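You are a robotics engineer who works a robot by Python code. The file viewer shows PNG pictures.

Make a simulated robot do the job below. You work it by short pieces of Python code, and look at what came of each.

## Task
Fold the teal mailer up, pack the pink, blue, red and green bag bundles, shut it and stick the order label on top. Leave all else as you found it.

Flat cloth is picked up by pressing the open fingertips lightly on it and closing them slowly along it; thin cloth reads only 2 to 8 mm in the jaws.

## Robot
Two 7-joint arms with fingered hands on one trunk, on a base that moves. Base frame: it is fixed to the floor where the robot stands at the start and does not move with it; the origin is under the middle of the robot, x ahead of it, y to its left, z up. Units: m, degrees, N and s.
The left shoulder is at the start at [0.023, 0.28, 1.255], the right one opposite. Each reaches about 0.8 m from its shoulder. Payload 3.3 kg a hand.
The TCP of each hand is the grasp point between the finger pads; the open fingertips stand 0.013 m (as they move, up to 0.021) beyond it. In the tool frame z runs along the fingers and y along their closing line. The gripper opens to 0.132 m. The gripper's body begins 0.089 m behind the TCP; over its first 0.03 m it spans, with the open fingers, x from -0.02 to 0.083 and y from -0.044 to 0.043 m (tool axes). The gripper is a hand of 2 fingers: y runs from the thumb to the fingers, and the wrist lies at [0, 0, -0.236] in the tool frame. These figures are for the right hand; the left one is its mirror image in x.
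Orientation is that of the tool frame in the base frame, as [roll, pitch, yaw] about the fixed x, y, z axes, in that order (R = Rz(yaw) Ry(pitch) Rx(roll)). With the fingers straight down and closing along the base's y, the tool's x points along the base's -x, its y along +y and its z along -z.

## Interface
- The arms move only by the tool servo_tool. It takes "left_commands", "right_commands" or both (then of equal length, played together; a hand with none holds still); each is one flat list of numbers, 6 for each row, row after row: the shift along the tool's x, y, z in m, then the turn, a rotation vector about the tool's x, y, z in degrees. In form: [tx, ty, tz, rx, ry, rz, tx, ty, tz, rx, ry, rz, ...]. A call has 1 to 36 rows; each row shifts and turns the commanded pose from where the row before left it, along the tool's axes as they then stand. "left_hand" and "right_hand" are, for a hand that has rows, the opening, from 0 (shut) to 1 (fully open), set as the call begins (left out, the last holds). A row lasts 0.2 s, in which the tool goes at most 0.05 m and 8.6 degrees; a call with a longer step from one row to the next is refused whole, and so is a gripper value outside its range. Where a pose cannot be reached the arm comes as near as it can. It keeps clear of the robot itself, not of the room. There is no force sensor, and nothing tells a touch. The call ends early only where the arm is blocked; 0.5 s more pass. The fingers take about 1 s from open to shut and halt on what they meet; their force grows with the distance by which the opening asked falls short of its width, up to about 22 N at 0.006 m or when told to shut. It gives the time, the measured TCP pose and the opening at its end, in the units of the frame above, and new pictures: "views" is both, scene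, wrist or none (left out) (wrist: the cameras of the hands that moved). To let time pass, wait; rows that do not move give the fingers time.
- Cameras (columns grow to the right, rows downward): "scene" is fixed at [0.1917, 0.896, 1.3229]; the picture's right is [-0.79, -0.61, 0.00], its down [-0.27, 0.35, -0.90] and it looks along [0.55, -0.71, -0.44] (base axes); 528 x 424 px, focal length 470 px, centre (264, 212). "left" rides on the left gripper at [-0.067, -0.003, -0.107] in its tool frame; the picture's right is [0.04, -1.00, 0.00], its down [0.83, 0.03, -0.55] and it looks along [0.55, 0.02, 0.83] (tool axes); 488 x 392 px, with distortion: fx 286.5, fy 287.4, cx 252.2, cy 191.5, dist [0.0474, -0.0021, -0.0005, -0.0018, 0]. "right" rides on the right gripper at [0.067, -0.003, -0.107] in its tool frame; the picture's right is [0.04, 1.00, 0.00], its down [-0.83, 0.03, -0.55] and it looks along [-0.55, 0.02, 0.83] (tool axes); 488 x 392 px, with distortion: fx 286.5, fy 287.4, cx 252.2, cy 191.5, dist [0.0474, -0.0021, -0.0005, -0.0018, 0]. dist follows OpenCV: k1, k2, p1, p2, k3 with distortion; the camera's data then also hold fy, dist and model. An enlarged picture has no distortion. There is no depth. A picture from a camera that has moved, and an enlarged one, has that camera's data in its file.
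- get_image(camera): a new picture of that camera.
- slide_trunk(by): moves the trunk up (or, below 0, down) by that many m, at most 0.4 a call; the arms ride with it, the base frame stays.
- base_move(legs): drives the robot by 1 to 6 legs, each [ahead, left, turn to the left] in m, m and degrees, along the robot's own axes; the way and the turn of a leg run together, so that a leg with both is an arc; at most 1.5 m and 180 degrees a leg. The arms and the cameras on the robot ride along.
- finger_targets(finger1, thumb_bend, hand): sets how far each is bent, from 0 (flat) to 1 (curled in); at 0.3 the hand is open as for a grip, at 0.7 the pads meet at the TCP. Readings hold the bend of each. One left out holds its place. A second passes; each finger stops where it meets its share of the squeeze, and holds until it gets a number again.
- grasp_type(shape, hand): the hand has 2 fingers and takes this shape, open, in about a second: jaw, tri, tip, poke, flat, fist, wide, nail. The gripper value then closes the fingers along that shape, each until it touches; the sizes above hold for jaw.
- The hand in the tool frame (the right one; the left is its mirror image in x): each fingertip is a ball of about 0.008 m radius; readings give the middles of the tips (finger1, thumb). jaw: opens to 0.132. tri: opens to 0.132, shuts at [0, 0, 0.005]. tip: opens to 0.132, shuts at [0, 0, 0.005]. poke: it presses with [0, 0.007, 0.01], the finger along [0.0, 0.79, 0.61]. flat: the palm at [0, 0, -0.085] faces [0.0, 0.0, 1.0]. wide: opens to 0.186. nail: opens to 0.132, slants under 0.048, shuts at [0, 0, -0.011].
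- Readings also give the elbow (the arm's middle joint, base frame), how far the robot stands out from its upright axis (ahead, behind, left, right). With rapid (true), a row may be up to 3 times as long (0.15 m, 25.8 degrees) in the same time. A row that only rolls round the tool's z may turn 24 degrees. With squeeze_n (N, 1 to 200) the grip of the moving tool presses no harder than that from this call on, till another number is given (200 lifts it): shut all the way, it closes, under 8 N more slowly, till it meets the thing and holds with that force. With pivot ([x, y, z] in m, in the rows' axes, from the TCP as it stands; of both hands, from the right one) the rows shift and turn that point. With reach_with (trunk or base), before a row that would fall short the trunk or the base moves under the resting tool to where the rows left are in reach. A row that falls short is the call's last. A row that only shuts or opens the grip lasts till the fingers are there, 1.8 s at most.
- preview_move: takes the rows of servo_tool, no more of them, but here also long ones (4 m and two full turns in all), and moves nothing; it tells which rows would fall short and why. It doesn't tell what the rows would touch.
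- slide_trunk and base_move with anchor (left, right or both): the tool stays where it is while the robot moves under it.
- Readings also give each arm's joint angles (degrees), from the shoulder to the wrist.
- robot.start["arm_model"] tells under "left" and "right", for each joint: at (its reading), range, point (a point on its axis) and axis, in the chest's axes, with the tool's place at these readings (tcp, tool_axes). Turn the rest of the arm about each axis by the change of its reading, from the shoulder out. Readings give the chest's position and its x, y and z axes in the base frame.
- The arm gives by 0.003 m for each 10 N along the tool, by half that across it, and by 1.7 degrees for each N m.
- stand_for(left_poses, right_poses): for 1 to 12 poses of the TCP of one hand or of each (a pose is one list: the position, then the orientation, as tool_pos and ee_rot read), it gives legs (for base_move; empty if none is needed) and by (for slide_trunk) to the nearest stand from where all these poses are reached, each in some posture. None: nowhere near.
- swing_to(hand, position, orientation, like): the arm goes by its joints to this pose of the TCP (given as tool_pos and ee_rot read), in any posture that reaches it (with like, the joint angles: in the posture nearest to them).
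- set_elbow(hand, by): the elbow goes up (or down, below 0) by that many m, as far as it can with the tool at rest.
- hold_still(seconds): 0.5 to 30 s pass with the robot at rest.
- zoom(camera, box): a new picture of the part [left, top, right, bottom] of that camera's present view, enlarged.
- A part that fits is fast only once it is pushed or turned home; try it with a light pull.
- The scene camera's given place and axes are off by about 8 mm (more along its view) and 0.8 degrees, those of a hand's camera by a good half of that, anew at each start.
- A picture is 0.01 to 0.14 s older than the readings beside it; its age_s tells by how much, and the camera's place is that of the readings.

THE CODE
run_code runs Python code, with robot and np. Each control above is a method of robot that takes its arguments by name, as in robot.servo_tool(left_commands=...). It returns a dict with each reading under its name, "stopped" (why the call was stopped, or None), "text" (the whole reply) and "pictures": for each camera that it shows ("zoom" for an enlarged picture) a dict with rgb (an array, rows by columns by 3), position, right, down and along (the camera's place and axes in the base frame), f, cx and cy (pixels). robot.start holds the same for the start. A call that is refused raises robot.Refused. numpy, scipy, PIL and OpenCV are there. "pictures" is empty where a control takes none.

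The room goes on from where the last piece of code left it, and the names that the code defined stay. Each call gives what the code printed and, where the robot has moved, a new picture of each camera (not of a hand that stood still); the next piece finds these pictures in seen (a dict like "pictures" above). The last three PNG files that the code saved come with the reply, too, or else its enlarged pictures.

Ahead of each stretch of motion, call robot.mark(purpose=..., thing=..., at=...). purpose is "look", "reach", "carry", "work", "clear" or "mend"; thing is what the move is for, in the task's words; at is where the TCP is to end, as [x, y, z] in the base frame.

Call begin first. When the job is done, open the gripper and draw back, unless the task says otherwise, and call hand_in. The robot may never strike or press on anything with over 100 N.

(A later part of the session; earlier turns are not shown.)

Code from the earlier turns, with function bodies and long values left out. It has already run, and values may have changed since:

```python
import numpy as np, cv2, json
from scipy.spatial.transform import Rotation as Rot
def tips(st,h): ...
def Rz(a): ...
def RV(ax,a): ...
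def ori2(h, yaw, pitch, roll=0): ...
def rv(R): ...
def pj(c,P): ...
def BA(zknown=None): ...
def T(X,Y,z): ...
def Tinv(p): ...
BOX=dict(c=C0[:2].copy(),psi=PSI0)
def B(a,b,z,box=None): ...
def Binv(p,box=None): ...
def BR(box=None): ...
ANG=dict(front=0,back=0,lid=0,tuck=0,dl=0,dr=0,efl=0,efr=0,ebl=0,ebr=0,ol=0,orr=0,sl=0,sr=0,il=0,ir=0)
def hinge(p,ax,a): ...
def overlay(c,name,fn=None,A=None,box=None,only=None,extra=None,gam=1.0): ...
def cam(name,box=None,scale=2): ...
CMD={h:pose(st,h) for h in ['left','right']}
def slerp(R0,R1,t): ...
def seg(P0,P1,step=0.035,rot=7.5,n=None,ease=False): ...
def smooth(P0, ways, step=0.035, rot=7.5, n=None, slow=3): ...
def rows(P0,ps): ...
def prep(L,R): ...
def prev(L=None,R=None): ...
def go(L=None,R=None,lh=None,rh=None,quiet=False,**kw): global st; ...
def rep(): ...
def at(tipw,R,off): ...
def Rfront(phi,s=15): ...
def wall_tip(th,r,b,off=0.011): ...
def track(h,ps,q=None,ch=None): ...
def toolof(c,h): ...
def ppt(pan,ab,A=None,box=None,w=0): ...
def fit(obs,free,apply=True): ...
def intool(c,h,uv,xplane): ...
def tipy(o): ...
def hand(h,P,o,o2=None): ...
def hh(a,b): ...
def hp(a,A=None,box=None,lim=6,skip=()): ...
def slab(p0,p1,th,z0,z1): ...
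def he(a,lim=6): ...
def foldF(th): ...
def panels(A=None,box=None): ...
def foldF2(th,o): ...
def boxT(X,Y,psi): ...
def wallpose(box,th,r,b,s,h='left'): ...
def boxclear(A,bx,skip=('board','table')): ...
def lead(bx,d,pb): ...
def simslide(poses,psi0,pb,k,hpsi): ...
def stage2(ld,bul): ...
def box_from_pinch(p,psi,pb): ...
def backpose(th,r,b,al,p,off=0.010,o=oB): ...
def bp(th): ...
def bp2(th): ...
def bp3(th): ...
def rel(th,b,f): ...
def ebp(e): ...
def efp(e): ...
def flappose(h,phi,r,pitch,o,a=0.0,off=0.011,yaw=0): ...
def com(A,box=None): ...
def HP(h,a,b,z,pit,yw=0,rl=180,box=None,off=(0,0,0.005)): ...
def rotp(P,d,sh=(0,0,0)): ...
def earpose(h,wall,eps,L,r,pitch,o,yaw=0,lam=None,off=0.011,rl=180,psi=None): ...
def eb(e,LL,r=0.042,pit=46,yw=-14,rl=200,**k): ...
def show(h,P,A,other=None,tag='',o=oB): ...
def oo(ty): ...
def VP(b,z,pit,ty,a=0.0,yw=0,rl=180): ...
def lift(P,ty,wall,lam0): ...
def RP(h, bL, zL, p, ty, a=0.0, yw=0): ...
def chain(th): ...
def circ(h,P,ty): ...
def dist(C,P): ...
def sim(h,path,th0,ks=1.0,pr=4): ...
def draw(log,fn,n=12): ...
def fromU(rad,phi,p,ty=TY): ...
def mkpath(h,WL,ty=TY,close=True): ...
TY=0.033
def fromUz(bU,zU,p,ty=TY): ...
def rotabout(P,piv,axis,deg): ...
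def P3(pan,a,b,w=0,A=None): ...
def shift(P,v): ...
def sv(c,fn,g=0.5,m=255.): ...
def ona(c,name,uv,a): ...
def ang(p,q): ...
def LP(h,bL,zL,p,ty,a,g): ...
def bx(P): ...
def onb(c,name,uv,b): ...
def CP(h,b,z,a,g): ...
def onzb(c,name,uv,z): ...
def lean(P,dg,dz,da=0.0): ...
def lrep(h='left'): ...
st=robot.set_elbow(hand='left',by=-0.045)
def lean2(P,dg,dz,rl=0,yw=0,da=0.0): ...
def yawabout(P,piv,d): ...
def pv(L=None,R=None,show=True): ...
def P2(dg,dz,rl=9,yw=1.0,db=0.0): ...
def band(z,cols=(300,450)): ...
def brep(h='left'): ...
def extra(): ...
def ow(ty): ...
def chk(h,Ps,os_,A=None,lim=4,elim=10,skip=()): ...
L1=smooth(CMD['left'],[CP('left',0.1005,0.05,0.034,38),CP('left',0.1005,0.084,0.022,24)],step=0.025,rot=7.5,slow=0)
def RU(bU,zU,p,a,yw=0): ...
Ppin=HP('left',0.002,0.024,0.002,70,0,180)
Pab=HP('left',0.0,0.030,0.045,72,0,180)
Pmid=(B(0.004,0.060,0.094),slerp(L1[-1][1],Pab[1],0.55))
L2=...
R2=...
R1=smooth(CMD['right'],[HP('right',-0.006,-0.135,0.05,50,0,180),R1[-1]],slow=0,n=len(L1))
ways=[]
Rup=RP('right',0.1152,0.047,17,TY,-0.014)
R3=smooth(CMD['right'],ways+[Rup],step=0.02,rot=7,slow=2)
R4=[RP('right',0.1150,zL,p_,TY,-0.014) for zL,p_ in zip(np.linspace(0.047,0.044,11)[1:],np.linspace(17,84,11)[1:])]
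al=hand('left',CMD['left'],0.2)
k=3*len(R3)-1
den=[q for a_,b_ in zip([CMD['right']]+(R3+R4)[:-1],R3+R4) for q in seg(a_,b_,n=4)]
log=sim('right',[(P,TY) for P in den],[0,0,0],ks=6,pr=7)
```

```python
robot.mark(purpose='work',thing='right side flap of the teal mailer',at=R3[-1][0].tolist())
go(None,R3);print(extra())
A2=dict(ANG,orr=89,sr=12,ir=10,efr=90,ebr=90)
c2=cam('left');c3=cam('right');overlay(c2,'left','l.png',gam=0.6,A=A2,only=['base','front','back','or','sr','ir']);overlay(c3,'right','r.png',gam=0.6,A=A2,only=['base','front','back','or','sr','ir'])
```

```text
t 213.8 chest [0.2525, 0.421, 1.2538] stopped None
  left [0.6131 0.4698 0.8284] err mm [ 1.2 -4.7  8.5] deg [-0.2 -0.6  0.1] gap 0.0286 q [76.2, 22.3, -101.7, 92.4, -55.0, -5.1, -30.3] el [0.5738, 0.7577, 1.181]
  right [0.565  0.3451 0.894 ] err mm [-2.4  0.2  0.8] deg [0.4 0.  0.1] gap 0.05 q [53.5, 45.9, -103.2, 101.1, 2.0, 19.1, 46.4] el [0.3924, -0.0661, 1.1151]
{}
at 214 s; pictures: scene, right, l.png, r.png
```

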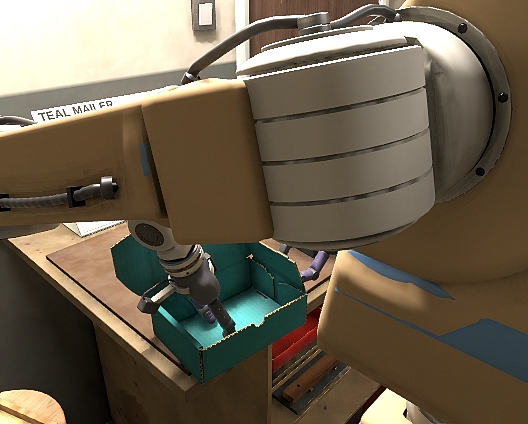

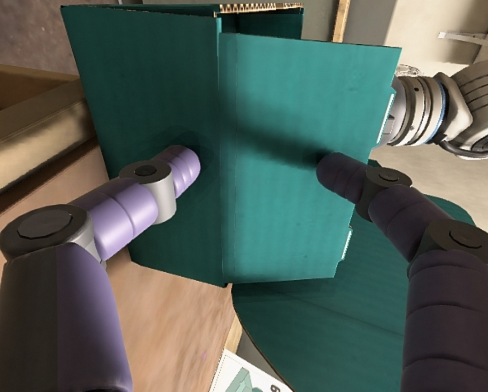

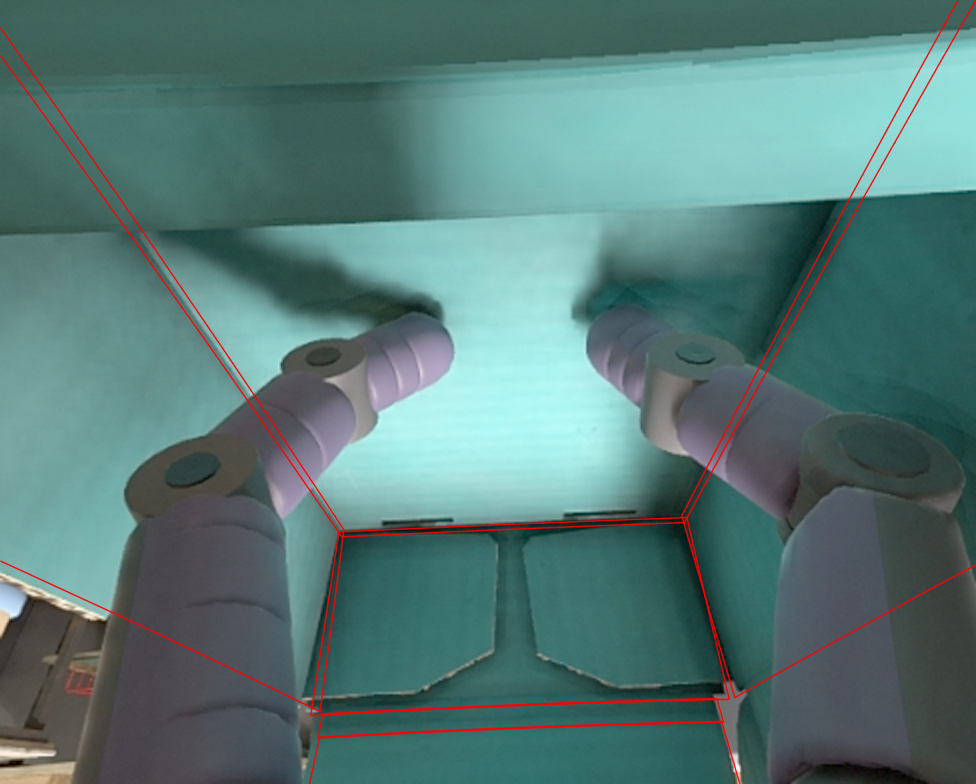

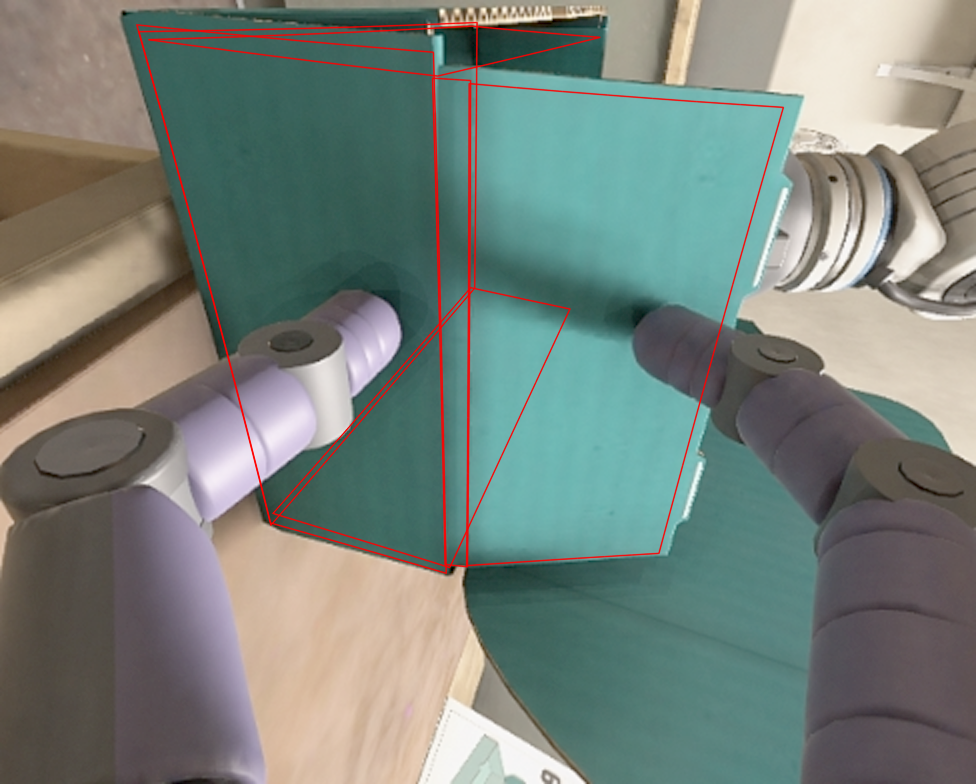

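```python
robot.mark(purpose='work',thing='right inner wall of the teal mailer',at=R4[-1][0].tolist())
if pv(None,R4):
    go(None,R4);print(extra())
    A2=dict(ANG,orr=89,sr=62,ir=58,efr=90,ebr=90)
    c2=cam('left');c3=cam('right');overlay(c2,'left','l.png',gam=0.6,A=A2,only=['base','front','back','or','sr','ir']);overlay(c3,'right','r.png',gam=0.6,A=A2,only=['base','front','back','or','sr','ir'])
    z3=cam('scene',[225,235,325,345]);sv(z3,'b.png',0.6)
    for h in ['left','right']: print(h,[np.round(Binv(t),4) for t in tips(st,h)])
```

```text
10 rows | ['every row is in reach']
t 216.3 chest [0.2534, 0.423, 1.2549] stopped None
  left [0.6138 0.4701 0.8279] err mm [ 1.9 -4.4  8. ] deg [-0.4 -0.5  0.2] gap 0.0258 q [76.0, 22.2, -101.7, 92.0, -54.8, -4.9, -30.3] el [0.576, 0.755, 1.1793]
  right [0.5716 0.3739 0.8671] err mm [-1.7  2.   1.5] deg [0.4 0.2 0.1] gap 0.0494 q [87.7, -2.3, -106.9, 90.8, -67.0, -4.2, 99.1] el [0.53, 0.1513, 1.2323]
{}
left [array([-0.0172,  0.0197,  0.009 ]), array([0.027 , 0.0198, 0.0104])]
right [array([-0.015 , -0.0473,  0.0532]), array([-0.0169, -0.1133,  0.0456])]
at 216 s; pictures: scene, right, l.png, r.png, b.png
```

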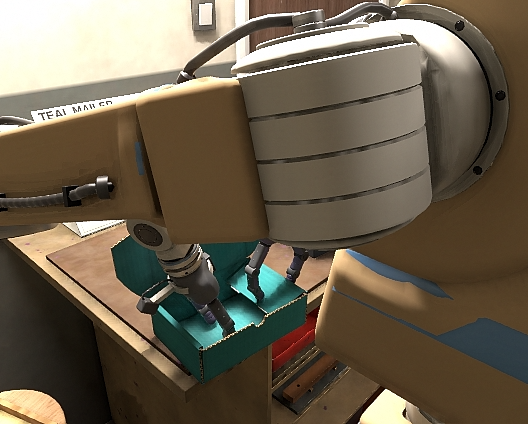

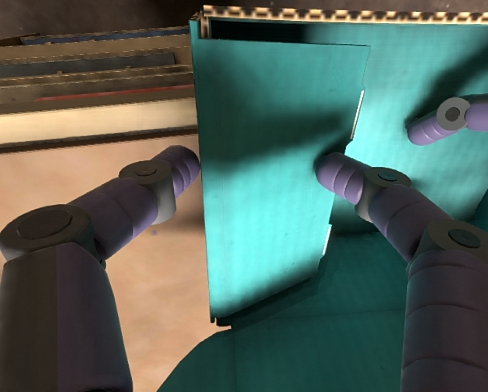

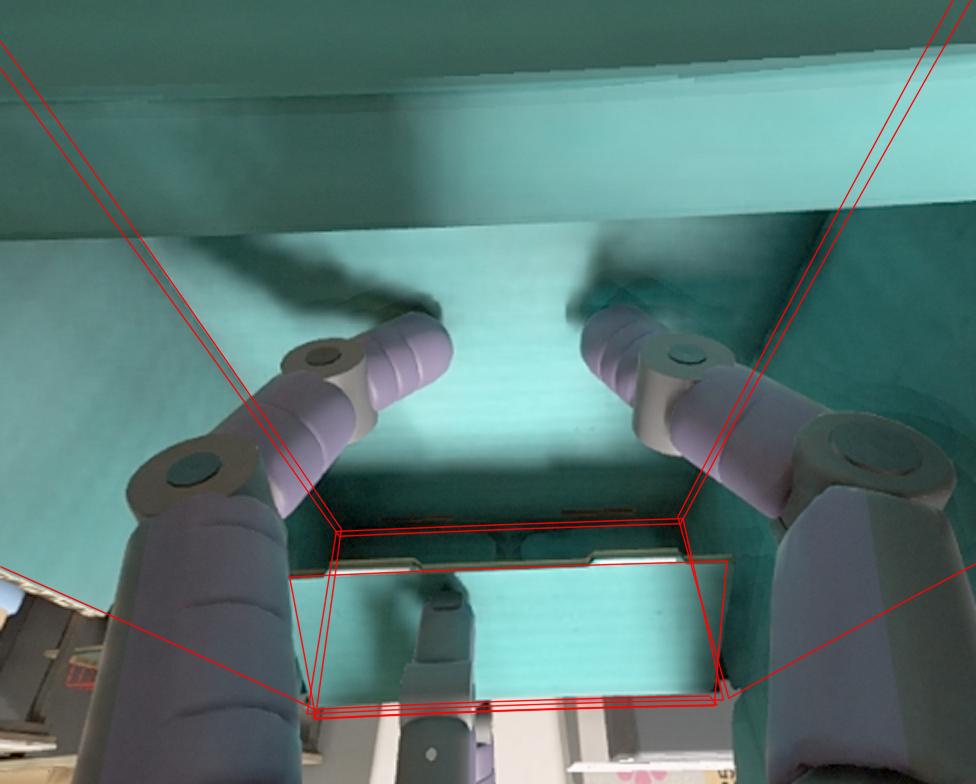

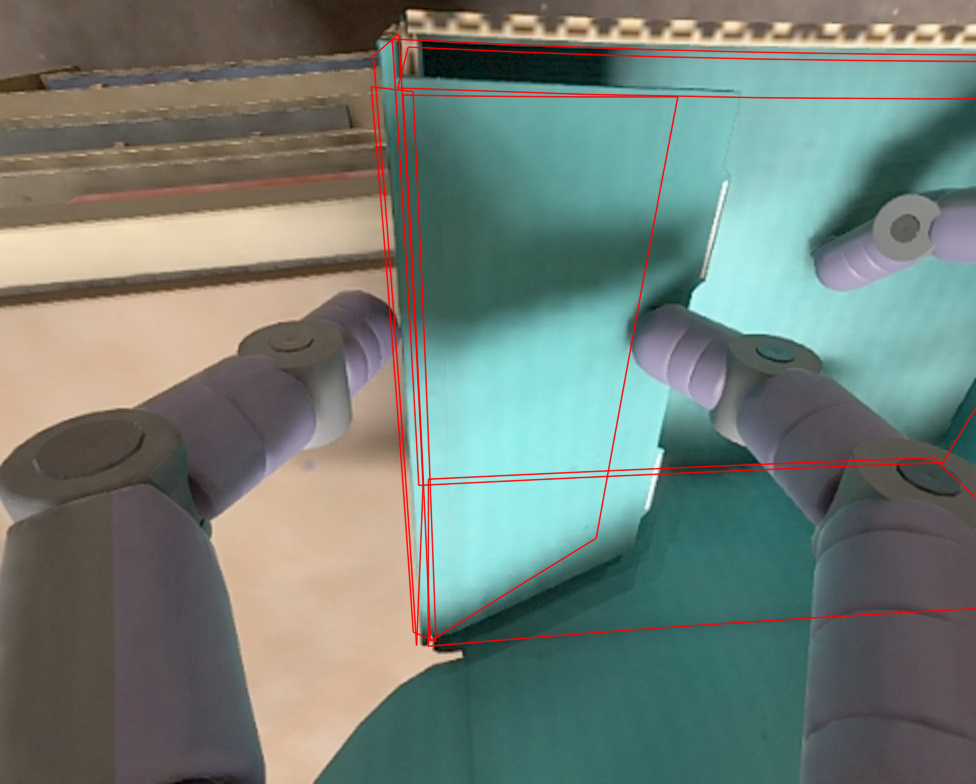

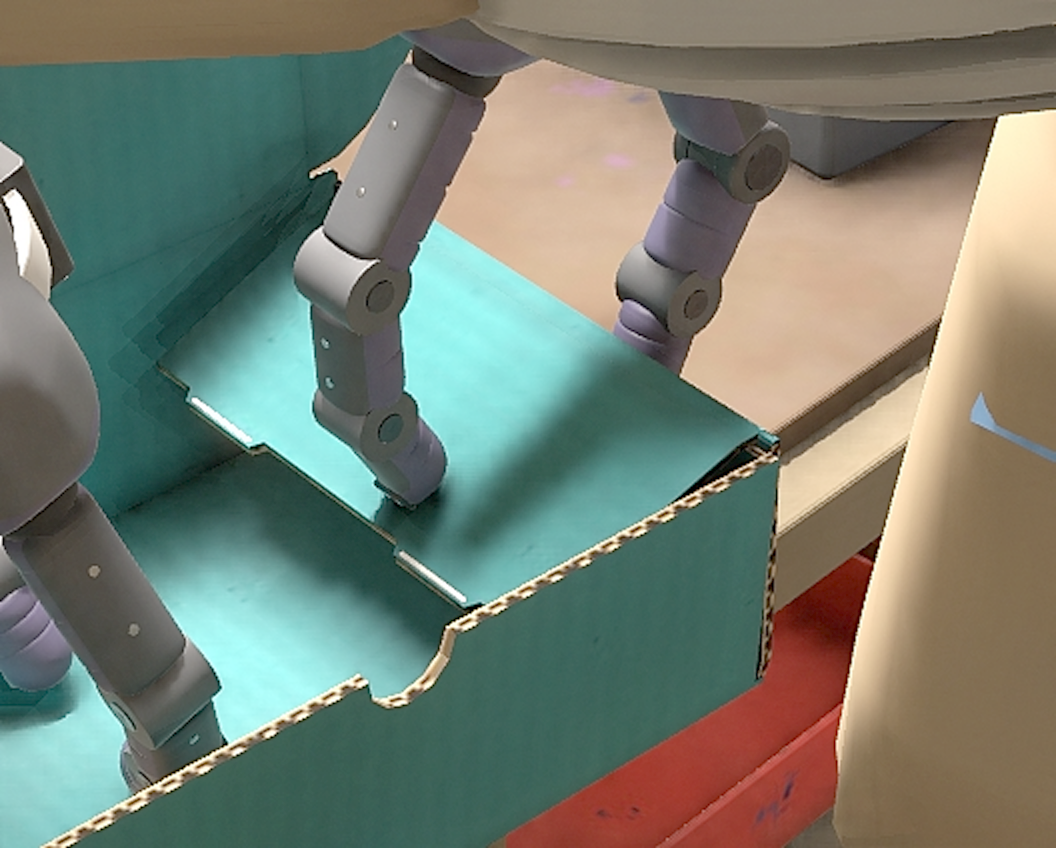

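```python
def RC(b,z,a,p=88): return RP('right',b,z,p,0.0,a)
Rc=[RC(0.093,0.038,-0.017,86),RC(0.0995,0.028,-0.021),RC(0.101,0.021,-0.026),RC(0.1018,0.017,-0.030),RC(0.102,0.016,-0.032)]
if pv(None,Rc):
    robot.mark(purpose='work',thing='right inner wall of the teal mailer',at=Rc[-1][0].tolist())
    go(None,Rc,rh=0.06,squeeze_n=10);print(extra())
    A2=dict(ANG,orr=90,sr=80,ir=100,efr=90,ebr=90)
    c3=cam('right');overlay(c3,'right','r.png',gam=0.6,A=A2,only=['base','front','back','or','sr'])
    z2=cam('left',[175,240,345,290]);sv(z2,'l.png',0.6)
    z3=cam('scene',[235,245,325,335]);sv(z3,'b.png',0.6)
    for h in ['left','right']: print(h,[np.round(Binv(t),4) for t in tips(st,h)])
```

```text
5 rows | ['every row is in reach']
t 217.8 chest [0.2535, 0.4234, 1.2549] stopped None
  left [0.6118 0.4715 0.8279] err mm [-0.1 -3.   8. ] deg [-0.4 -0.1  0.2] gap 0.0251 q [76.0, 22.1, -101.7, 92.0, -54.9, -4.7, -30.2] el [0.5756, 0.7548, 1.1795]
  right [0.5504 0.3606 0.8359] err mm [-1.2  3.9  1.7] deg [ 0.4 -0.1 -0.1] gap 0.0267 q [84.1, -4.2, -110.1, 90.3, -68.0, -7.2, 100.8] el [0.5297, 0.1606, 1.2171]
{}
left [array([-0.0185,  0.0209,  0.0106]), array([0.0226, 0.021 , 0.0111])]
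right [array([-0.0342, -0.0777,  0.0199]), array([-0.0338, -0.1135,  0.0193])]
at 218 s; pictures: scene, right, r.png, l.png, b.png
```

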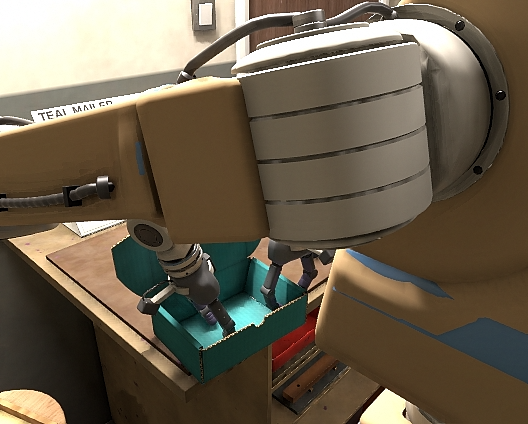

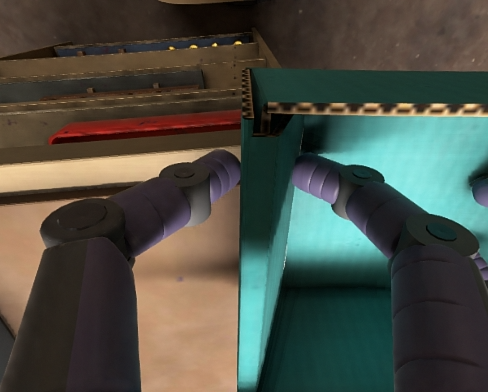

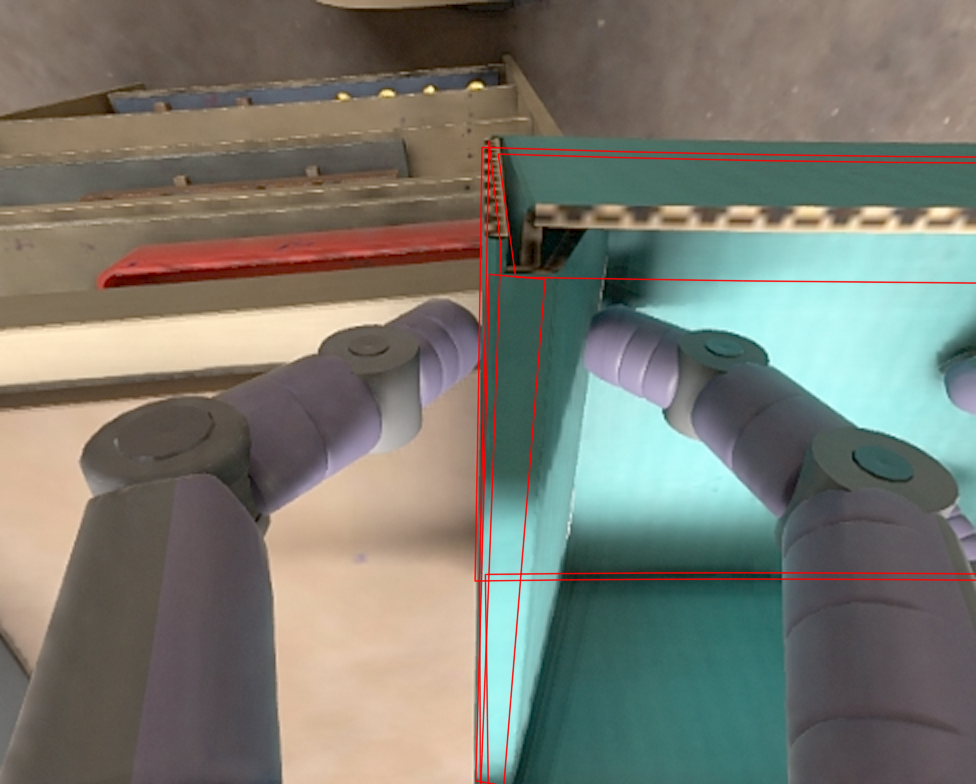

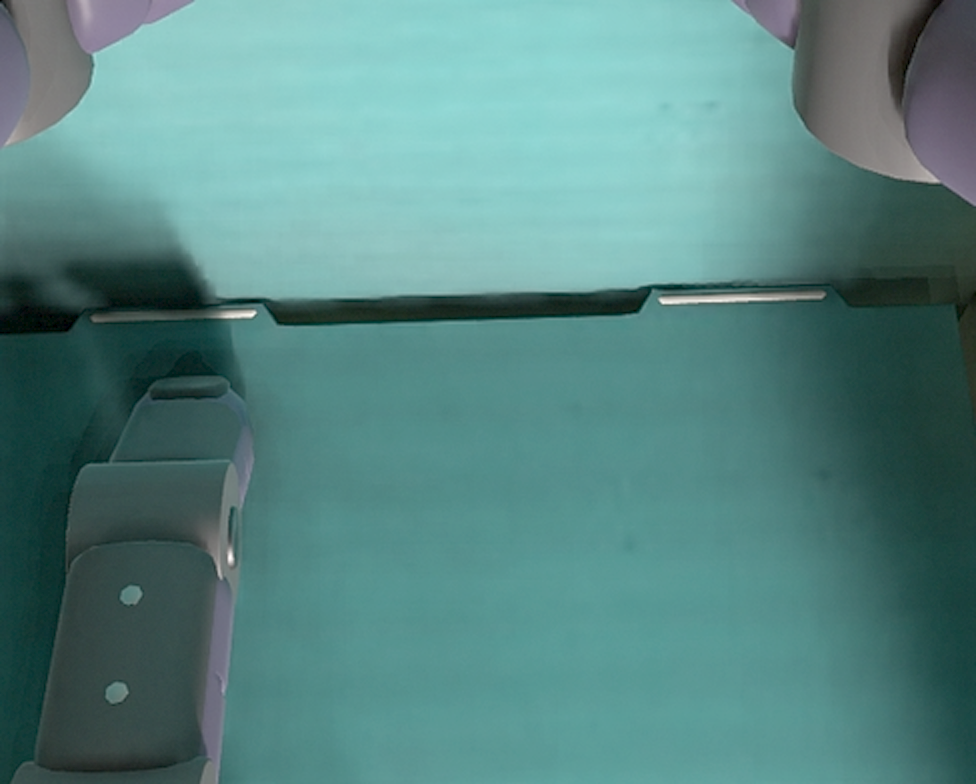

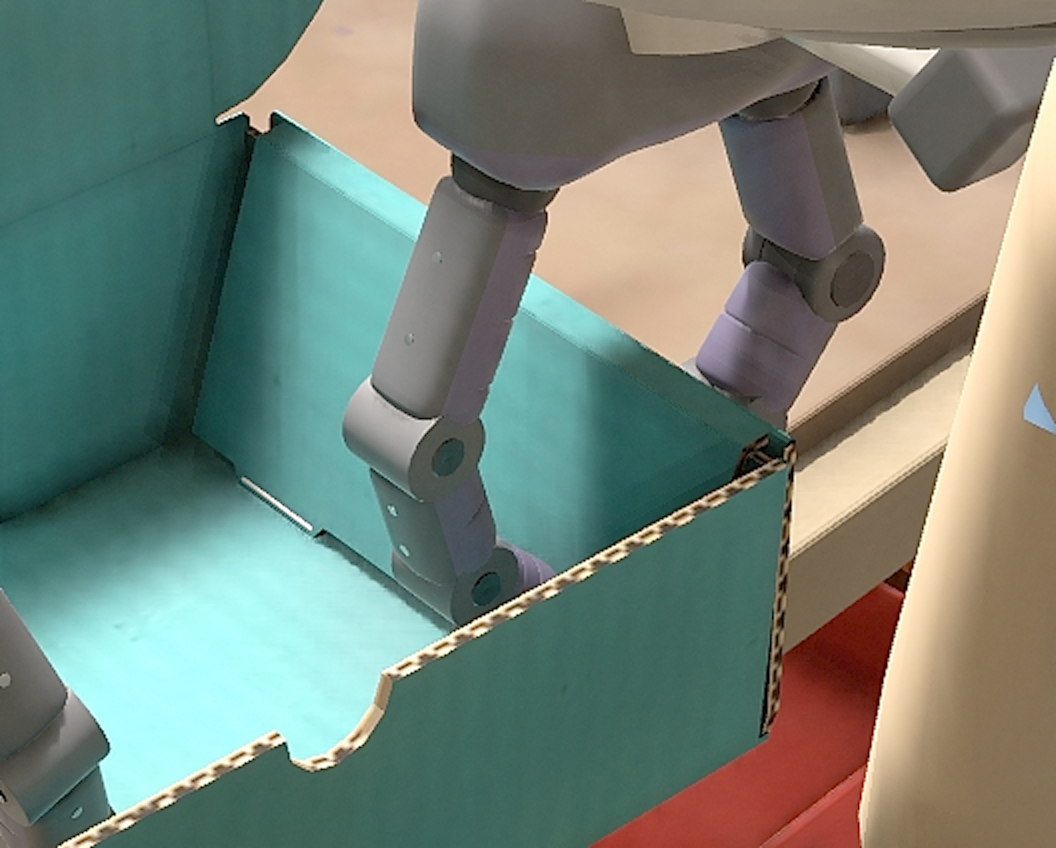

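```python
Rc=[RC(0.102,0.0155,-0.032),RC(0.1022,0.015,-0.032)]
robot.mark(purpose='work',thing='right inner wall of the teal mailer',at=Rc[-1][0].tolist())
go(None,Rc,rh=0.0,squeeze_n=20);print(extra())
z1=cam('right',[225,95,315,175]);sv(z1,'r.png',0.6)
z2=cam('left',[175,240,345,290]);sv(z2,'l.png',0.6)
z3=cam('scene',[235,245,325,335]);sv(z3,'b.png',0.6)
for h in ['left','right']: print(h,[np.round(Binv(t),4) for t in tips(st,h)])
```

```text
t 218.7 chest [0.2532, 0.4234, 1.2549] stopped None
  left [0.6114 0.4715 0.8279] err mm [-0.5 -3.   8. ] deg [-0.4 -0.1  0.2] gap 0.026 q [75.9, 22.1, -101.7, 92.0, -54.9, -4.7, -30.2] el [0.5756, 0.7548, 1.1795]
  right [0.5505 0.3605 0.8358] err mm [-1.   4.   2.6] deg [ 0.5 -0.  -0.1] gap 0.0247 q [84.1, -4.1, -110.1, 90.2, -67.9, -7.2, 100.6] el [0.527, 0.1594, 1.2119]
{}
left [array([-0.0189,  0.0208,  0.0106]), array([0.0233, 0.0212, 0.0106])]
right [array([-0.0334, -0.0785,  0.0193]), array([-0.0339, -0.1114,  0.0208])]
at 220 s; pictures: scene, right, r.png, l.png, b.png
```

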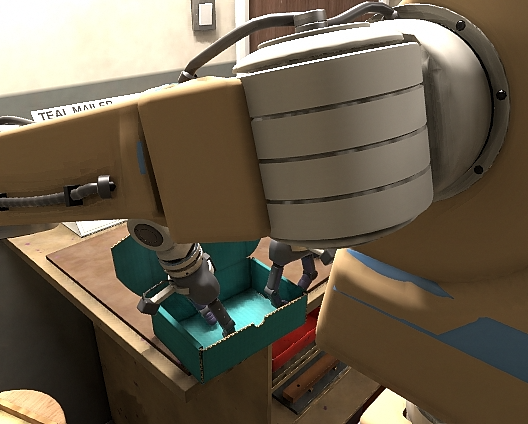

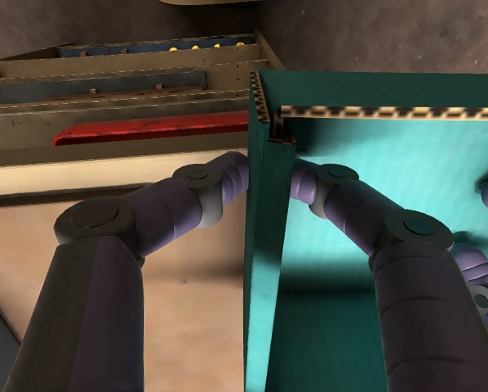

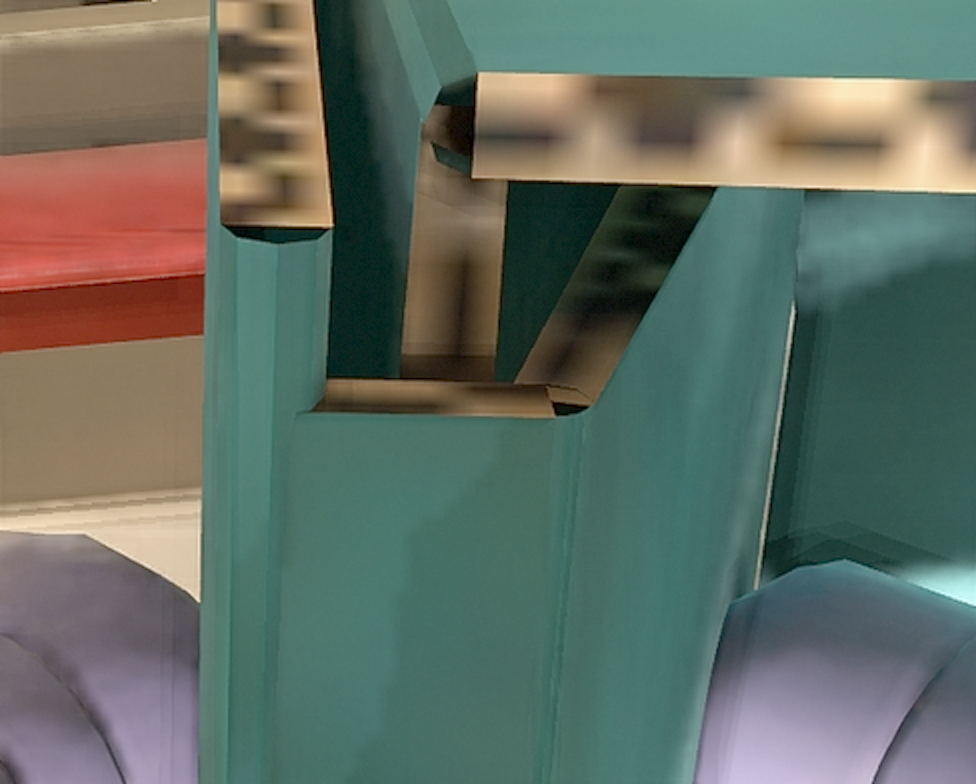

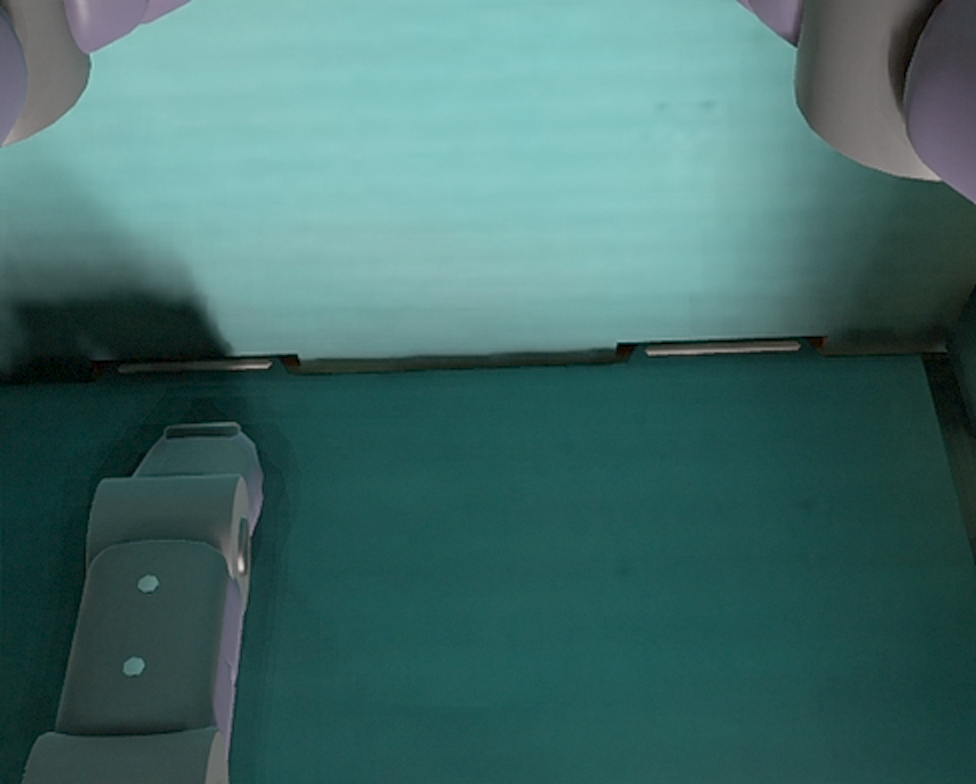

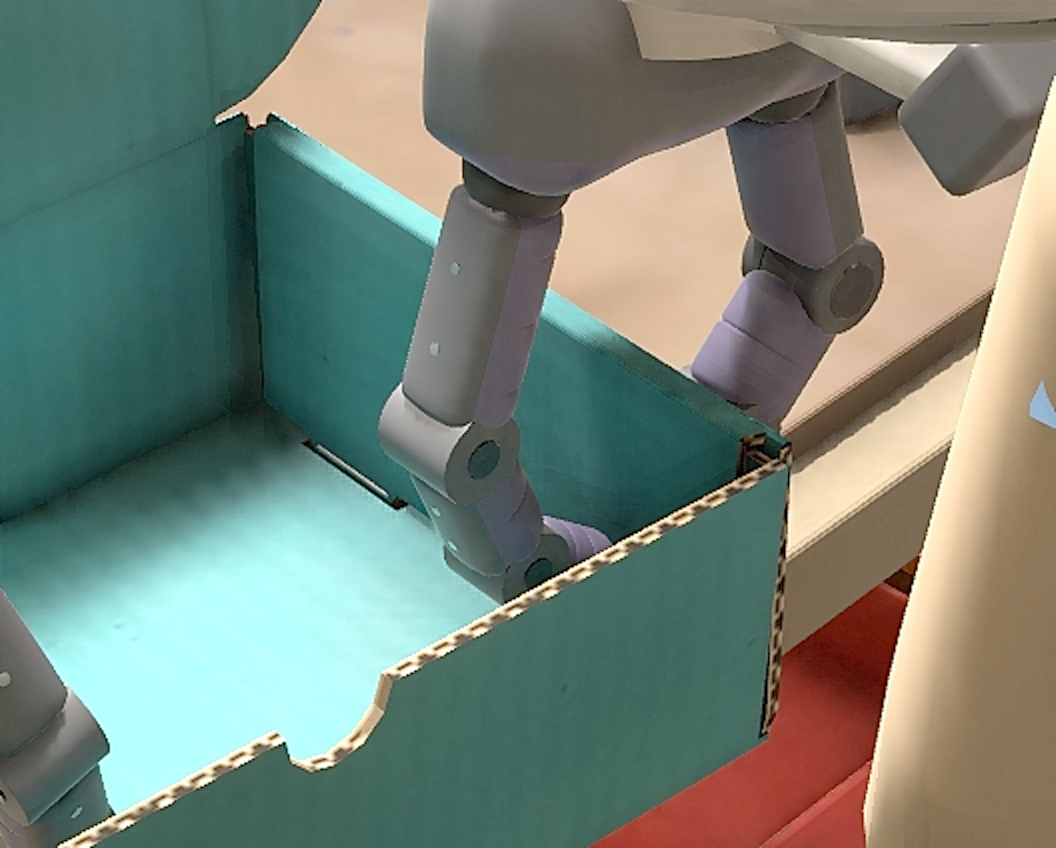

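```python
Rc=[RC(0.1018,0.0125,-0.032,90),RC(0.1015,0.010,-0.032,92),RC(0.1015,0.008,-0.032,93)]
if pv(None,Rc):
    robot.mark(purpose='work',thing='right inner wall of the teal mailer',at=Rc[-1][0].tolist())
    go(None,Rc,rh=0.0,squeeze_n=12);print(extra())
    z1=cam('right',[225,95,315,175]);sv(z1,'r.png',0.6)
    z2=cam('left',[175,240,345,290]);sv(z2,'l.png',0.6)
    for h in ['left','right']: print(h,[np.round(Binv(t),4) for t in tips(st,h)])
```

```text
3 rows | ['every row is in reach']
t 220.9 chest [0.2517, 0.4213, 1.2556] stopped None
  left [0.612  0.4716 0.8279] err mm [ 0.1 -2.9  8. ] deg [-0.3 -0.4  0.2] gap 0.0258 q [76.0, 22.2, -101.8, 92.0, -54.8, -5.0, -30.3] el [0.5756, 0.7548, 1.1795]
  right [0.5508 0.3583 0.8311] err mm [-1.   0.7  4.9] deg [ 0.2 -0.   0.1] gap 0.0156 q [83.9, -9.9, -111.7, 83.2, -71.6, -3.9, 100.2] el [0.528, 0.1891, 1.2123]
{}
left [array([-0.0183,  0.021 ,  0.0105]), array([0.0238, 0.0207, 0.0101])]
right [array([-0.0322, -0.0908,  0.0153]), array([-0.033 , -0.1123,  0.0162])]
at 221 s; pictures: scene, right, r.png, l.png
```

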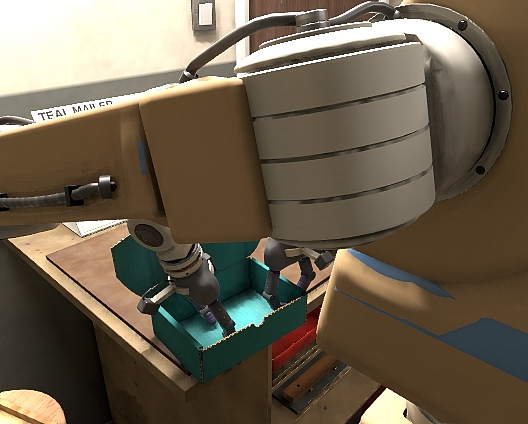

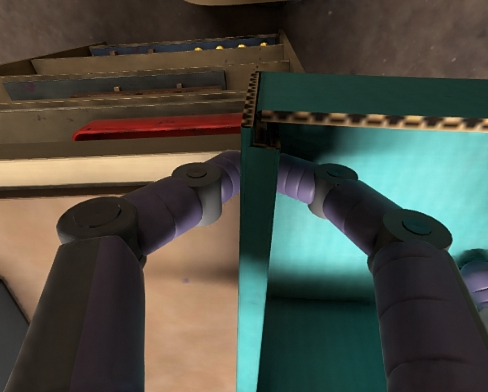

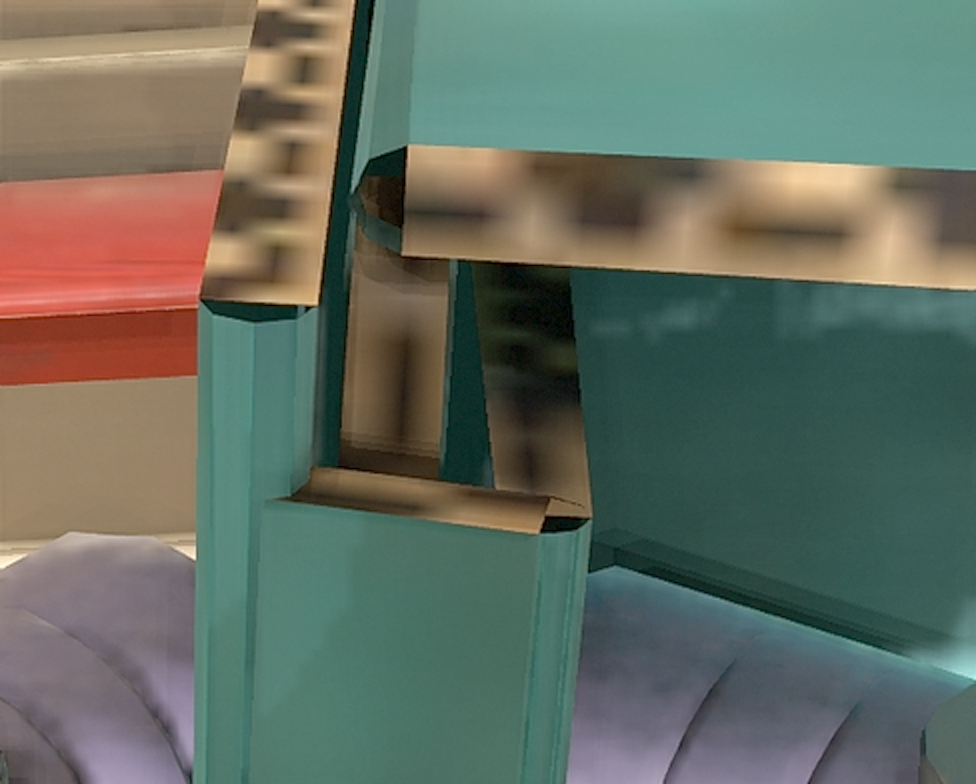

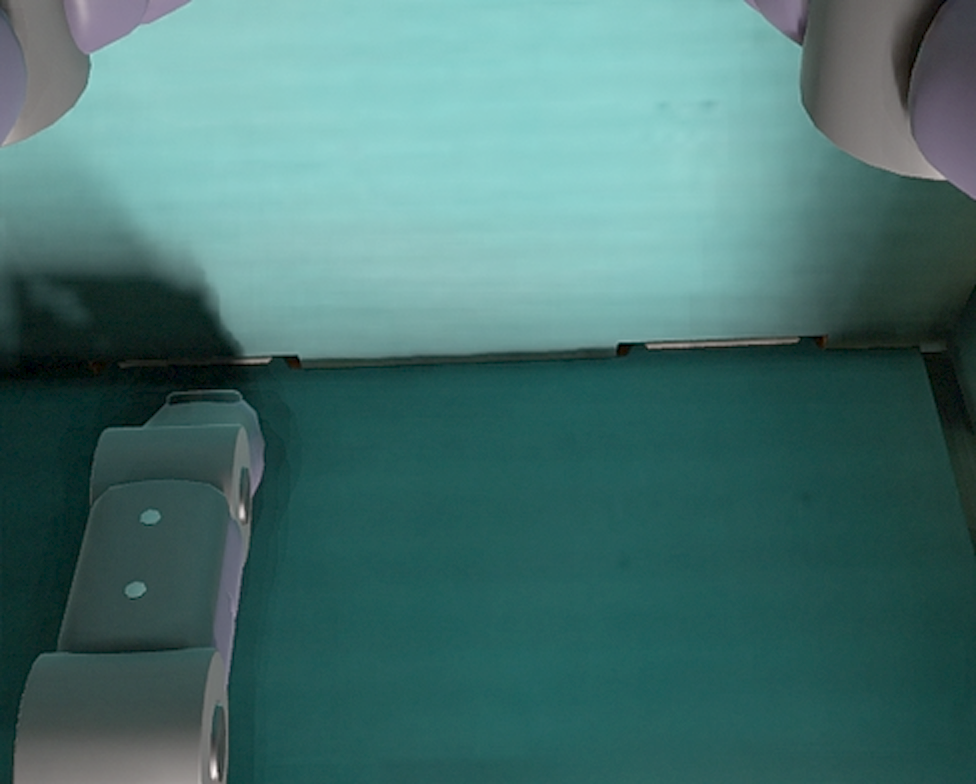

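```python
def eul(R): return Rot.from_matrix(R).as_euler('xyz',degrees=True)
def plist(P): return [*map(float,P[0]),*map(float,eul(P[1]))]
def GP(tip,yaw,tau,leanb=0):
    # bundle's long axis points to azimuth yaw (away from the camera side); hand tilted by tau toward the camera side; bundle leaned by leanb about its long axis
    R=ori2('right',yaw,90-tau,180)
    R=RV(Rz(yaw)@np.array([1.,0,0]),leanb)@R
    return at(np.array(tip,float),R,[0,0,0.005])
for (X,Y,ps) in [(0.095,-0.175,-5.6),(0.095,-0.19,0)]:
    bx_=dict(c=np.array(T(X,Y,0)[:2]) if T.__code__.co_argcount==3 else np.array(T([X,Y,0])[:2]),psi=ps);print(bx_)
    Pp=GP(B(-0.004,0,0.066,bx_),ps+90,30,-40)
    print(np.round(Pp[1][:,2],2),np.round(Pp[1][:,0],2))
    poses=[GP((0.631,-0.033,0.899),-5.4,25),GP((0.740,0.05,0.90),84.6,25),GP((0.868,0.063,0.899),-5.4,42),GP((0.756,-0.037,0.899),84.6,25),Pp]
    r=robot.stand_for(right_poses=[plist(P) for P in poses]);print(r['text'])
    print(boxclear(ANG,bx_))
```

```text
{'c': array([0.6689, 0.3773]), 'psi': -5.6}
[ 0.6   0.44 -0.66] [ 0.24 -0.89 -0.38]
legs: [[0.0, -0.075, 0.0], [0.0, 0.0, 30.0]]
by: 0.0
{'printer': -3, 'blue': 38}
{'c': array([0.6674, 0.3623]), 'psi': 0}
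[ 0.56  0.5  -0.66] [ 0.32 -0.87 -0.38]
legs: [[0.0, -0.075, 0.0], [0.0, 0.0, 30.0]]
by: 0.0
{'printer': -3, 'blue': 15}
at 221 s; pictures: scene
```

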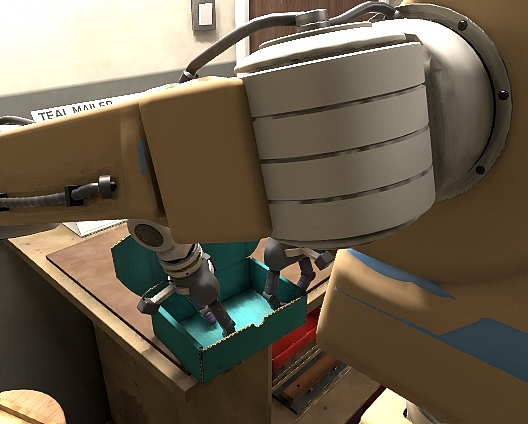

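```python
ANG.update(orr=90,sr=82,ir=98,efr=90,ebr=90,front=87.5,back=86.5)
def TT(X,Y): return np.array([0.5914,0.5607])+Rz(-5.6)[:2,:2]@np.array([X,Y])
newB=dict(c=TT(0.092,-0.16),psi=-5.6);print(newB,boxclear(ANG,newB))
def carry(P,t,b0,b1):
    d=(b1['psi']-b0['psi'])*t;c0=np.array([*b0['c'],0]);c1=c0+np.array([*(b1['c']-b0['c']),0])*t
    return (c1+Rz(d)@(P[0]-c0),Rz(d)@P[1])
b0=dict(BOX)
PLs=shift(CMD['left'],np.array([0,0,0.005]));PRs=shift(CMD['right'],np.array([0,0,0.0045]))
ts=[0.0,0.1,0.3,0.55,0.78,0.93,1.0]
Ls=[carry(PLs,t,b0,newB) for t in ts];Rs=[carry(PRs,t,b0,newB) for t in ts]
if pv(Ls,Rs):
    robot.mark(purpose='carry',thing='teal mailer',at=Rs[-1][0].tolist())
    go(Ls,Rs);print(extra())
    BOX.update(newB)
    c2=cam('left');c3=cam('right');overlay(c2,'left','l.png',gam=0.6,only=['base','front','back','or','sr','sl']);overlay(c3,'right','r.png',gam=0.6,only=['base','front','back','or','sr'])
    z3=cam('scene',[100,215,300,375]);overlay(z3,'scene','b.png',gam=0.6)
```

```text
{'c': array([0.6673, 0.3925]), 'psi': -5.6} {}
7 rows | ['every row is in reach']
t 223.0 chest [0.2533, 0.4221, 1.2505] stopped None
  left [0.6708 0.4165 0.8269] err mm [-1.  -1.4  2. ] deg [-0.1  0.  -0.3] gap 0.0267 q [77.1, 8.0, -100.8, 68.3, -55.9, 2.2, -30.8] el [0.5773, 0.6863, 1.1785]
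  right [0.625  0.2986 0.8309] err mm [-0.6  3.7  0.2] deg [ 0.2 -0.  -0.1] gap 0.0129 q [88.0, -3.2, -117.0, 74.0, -66.0, 3.8, 78.9] el [0.5338, 0.1525, 1.2265]
{}
at 223 s; pictures: scene, right, left, l.png, r.png, b.png
```

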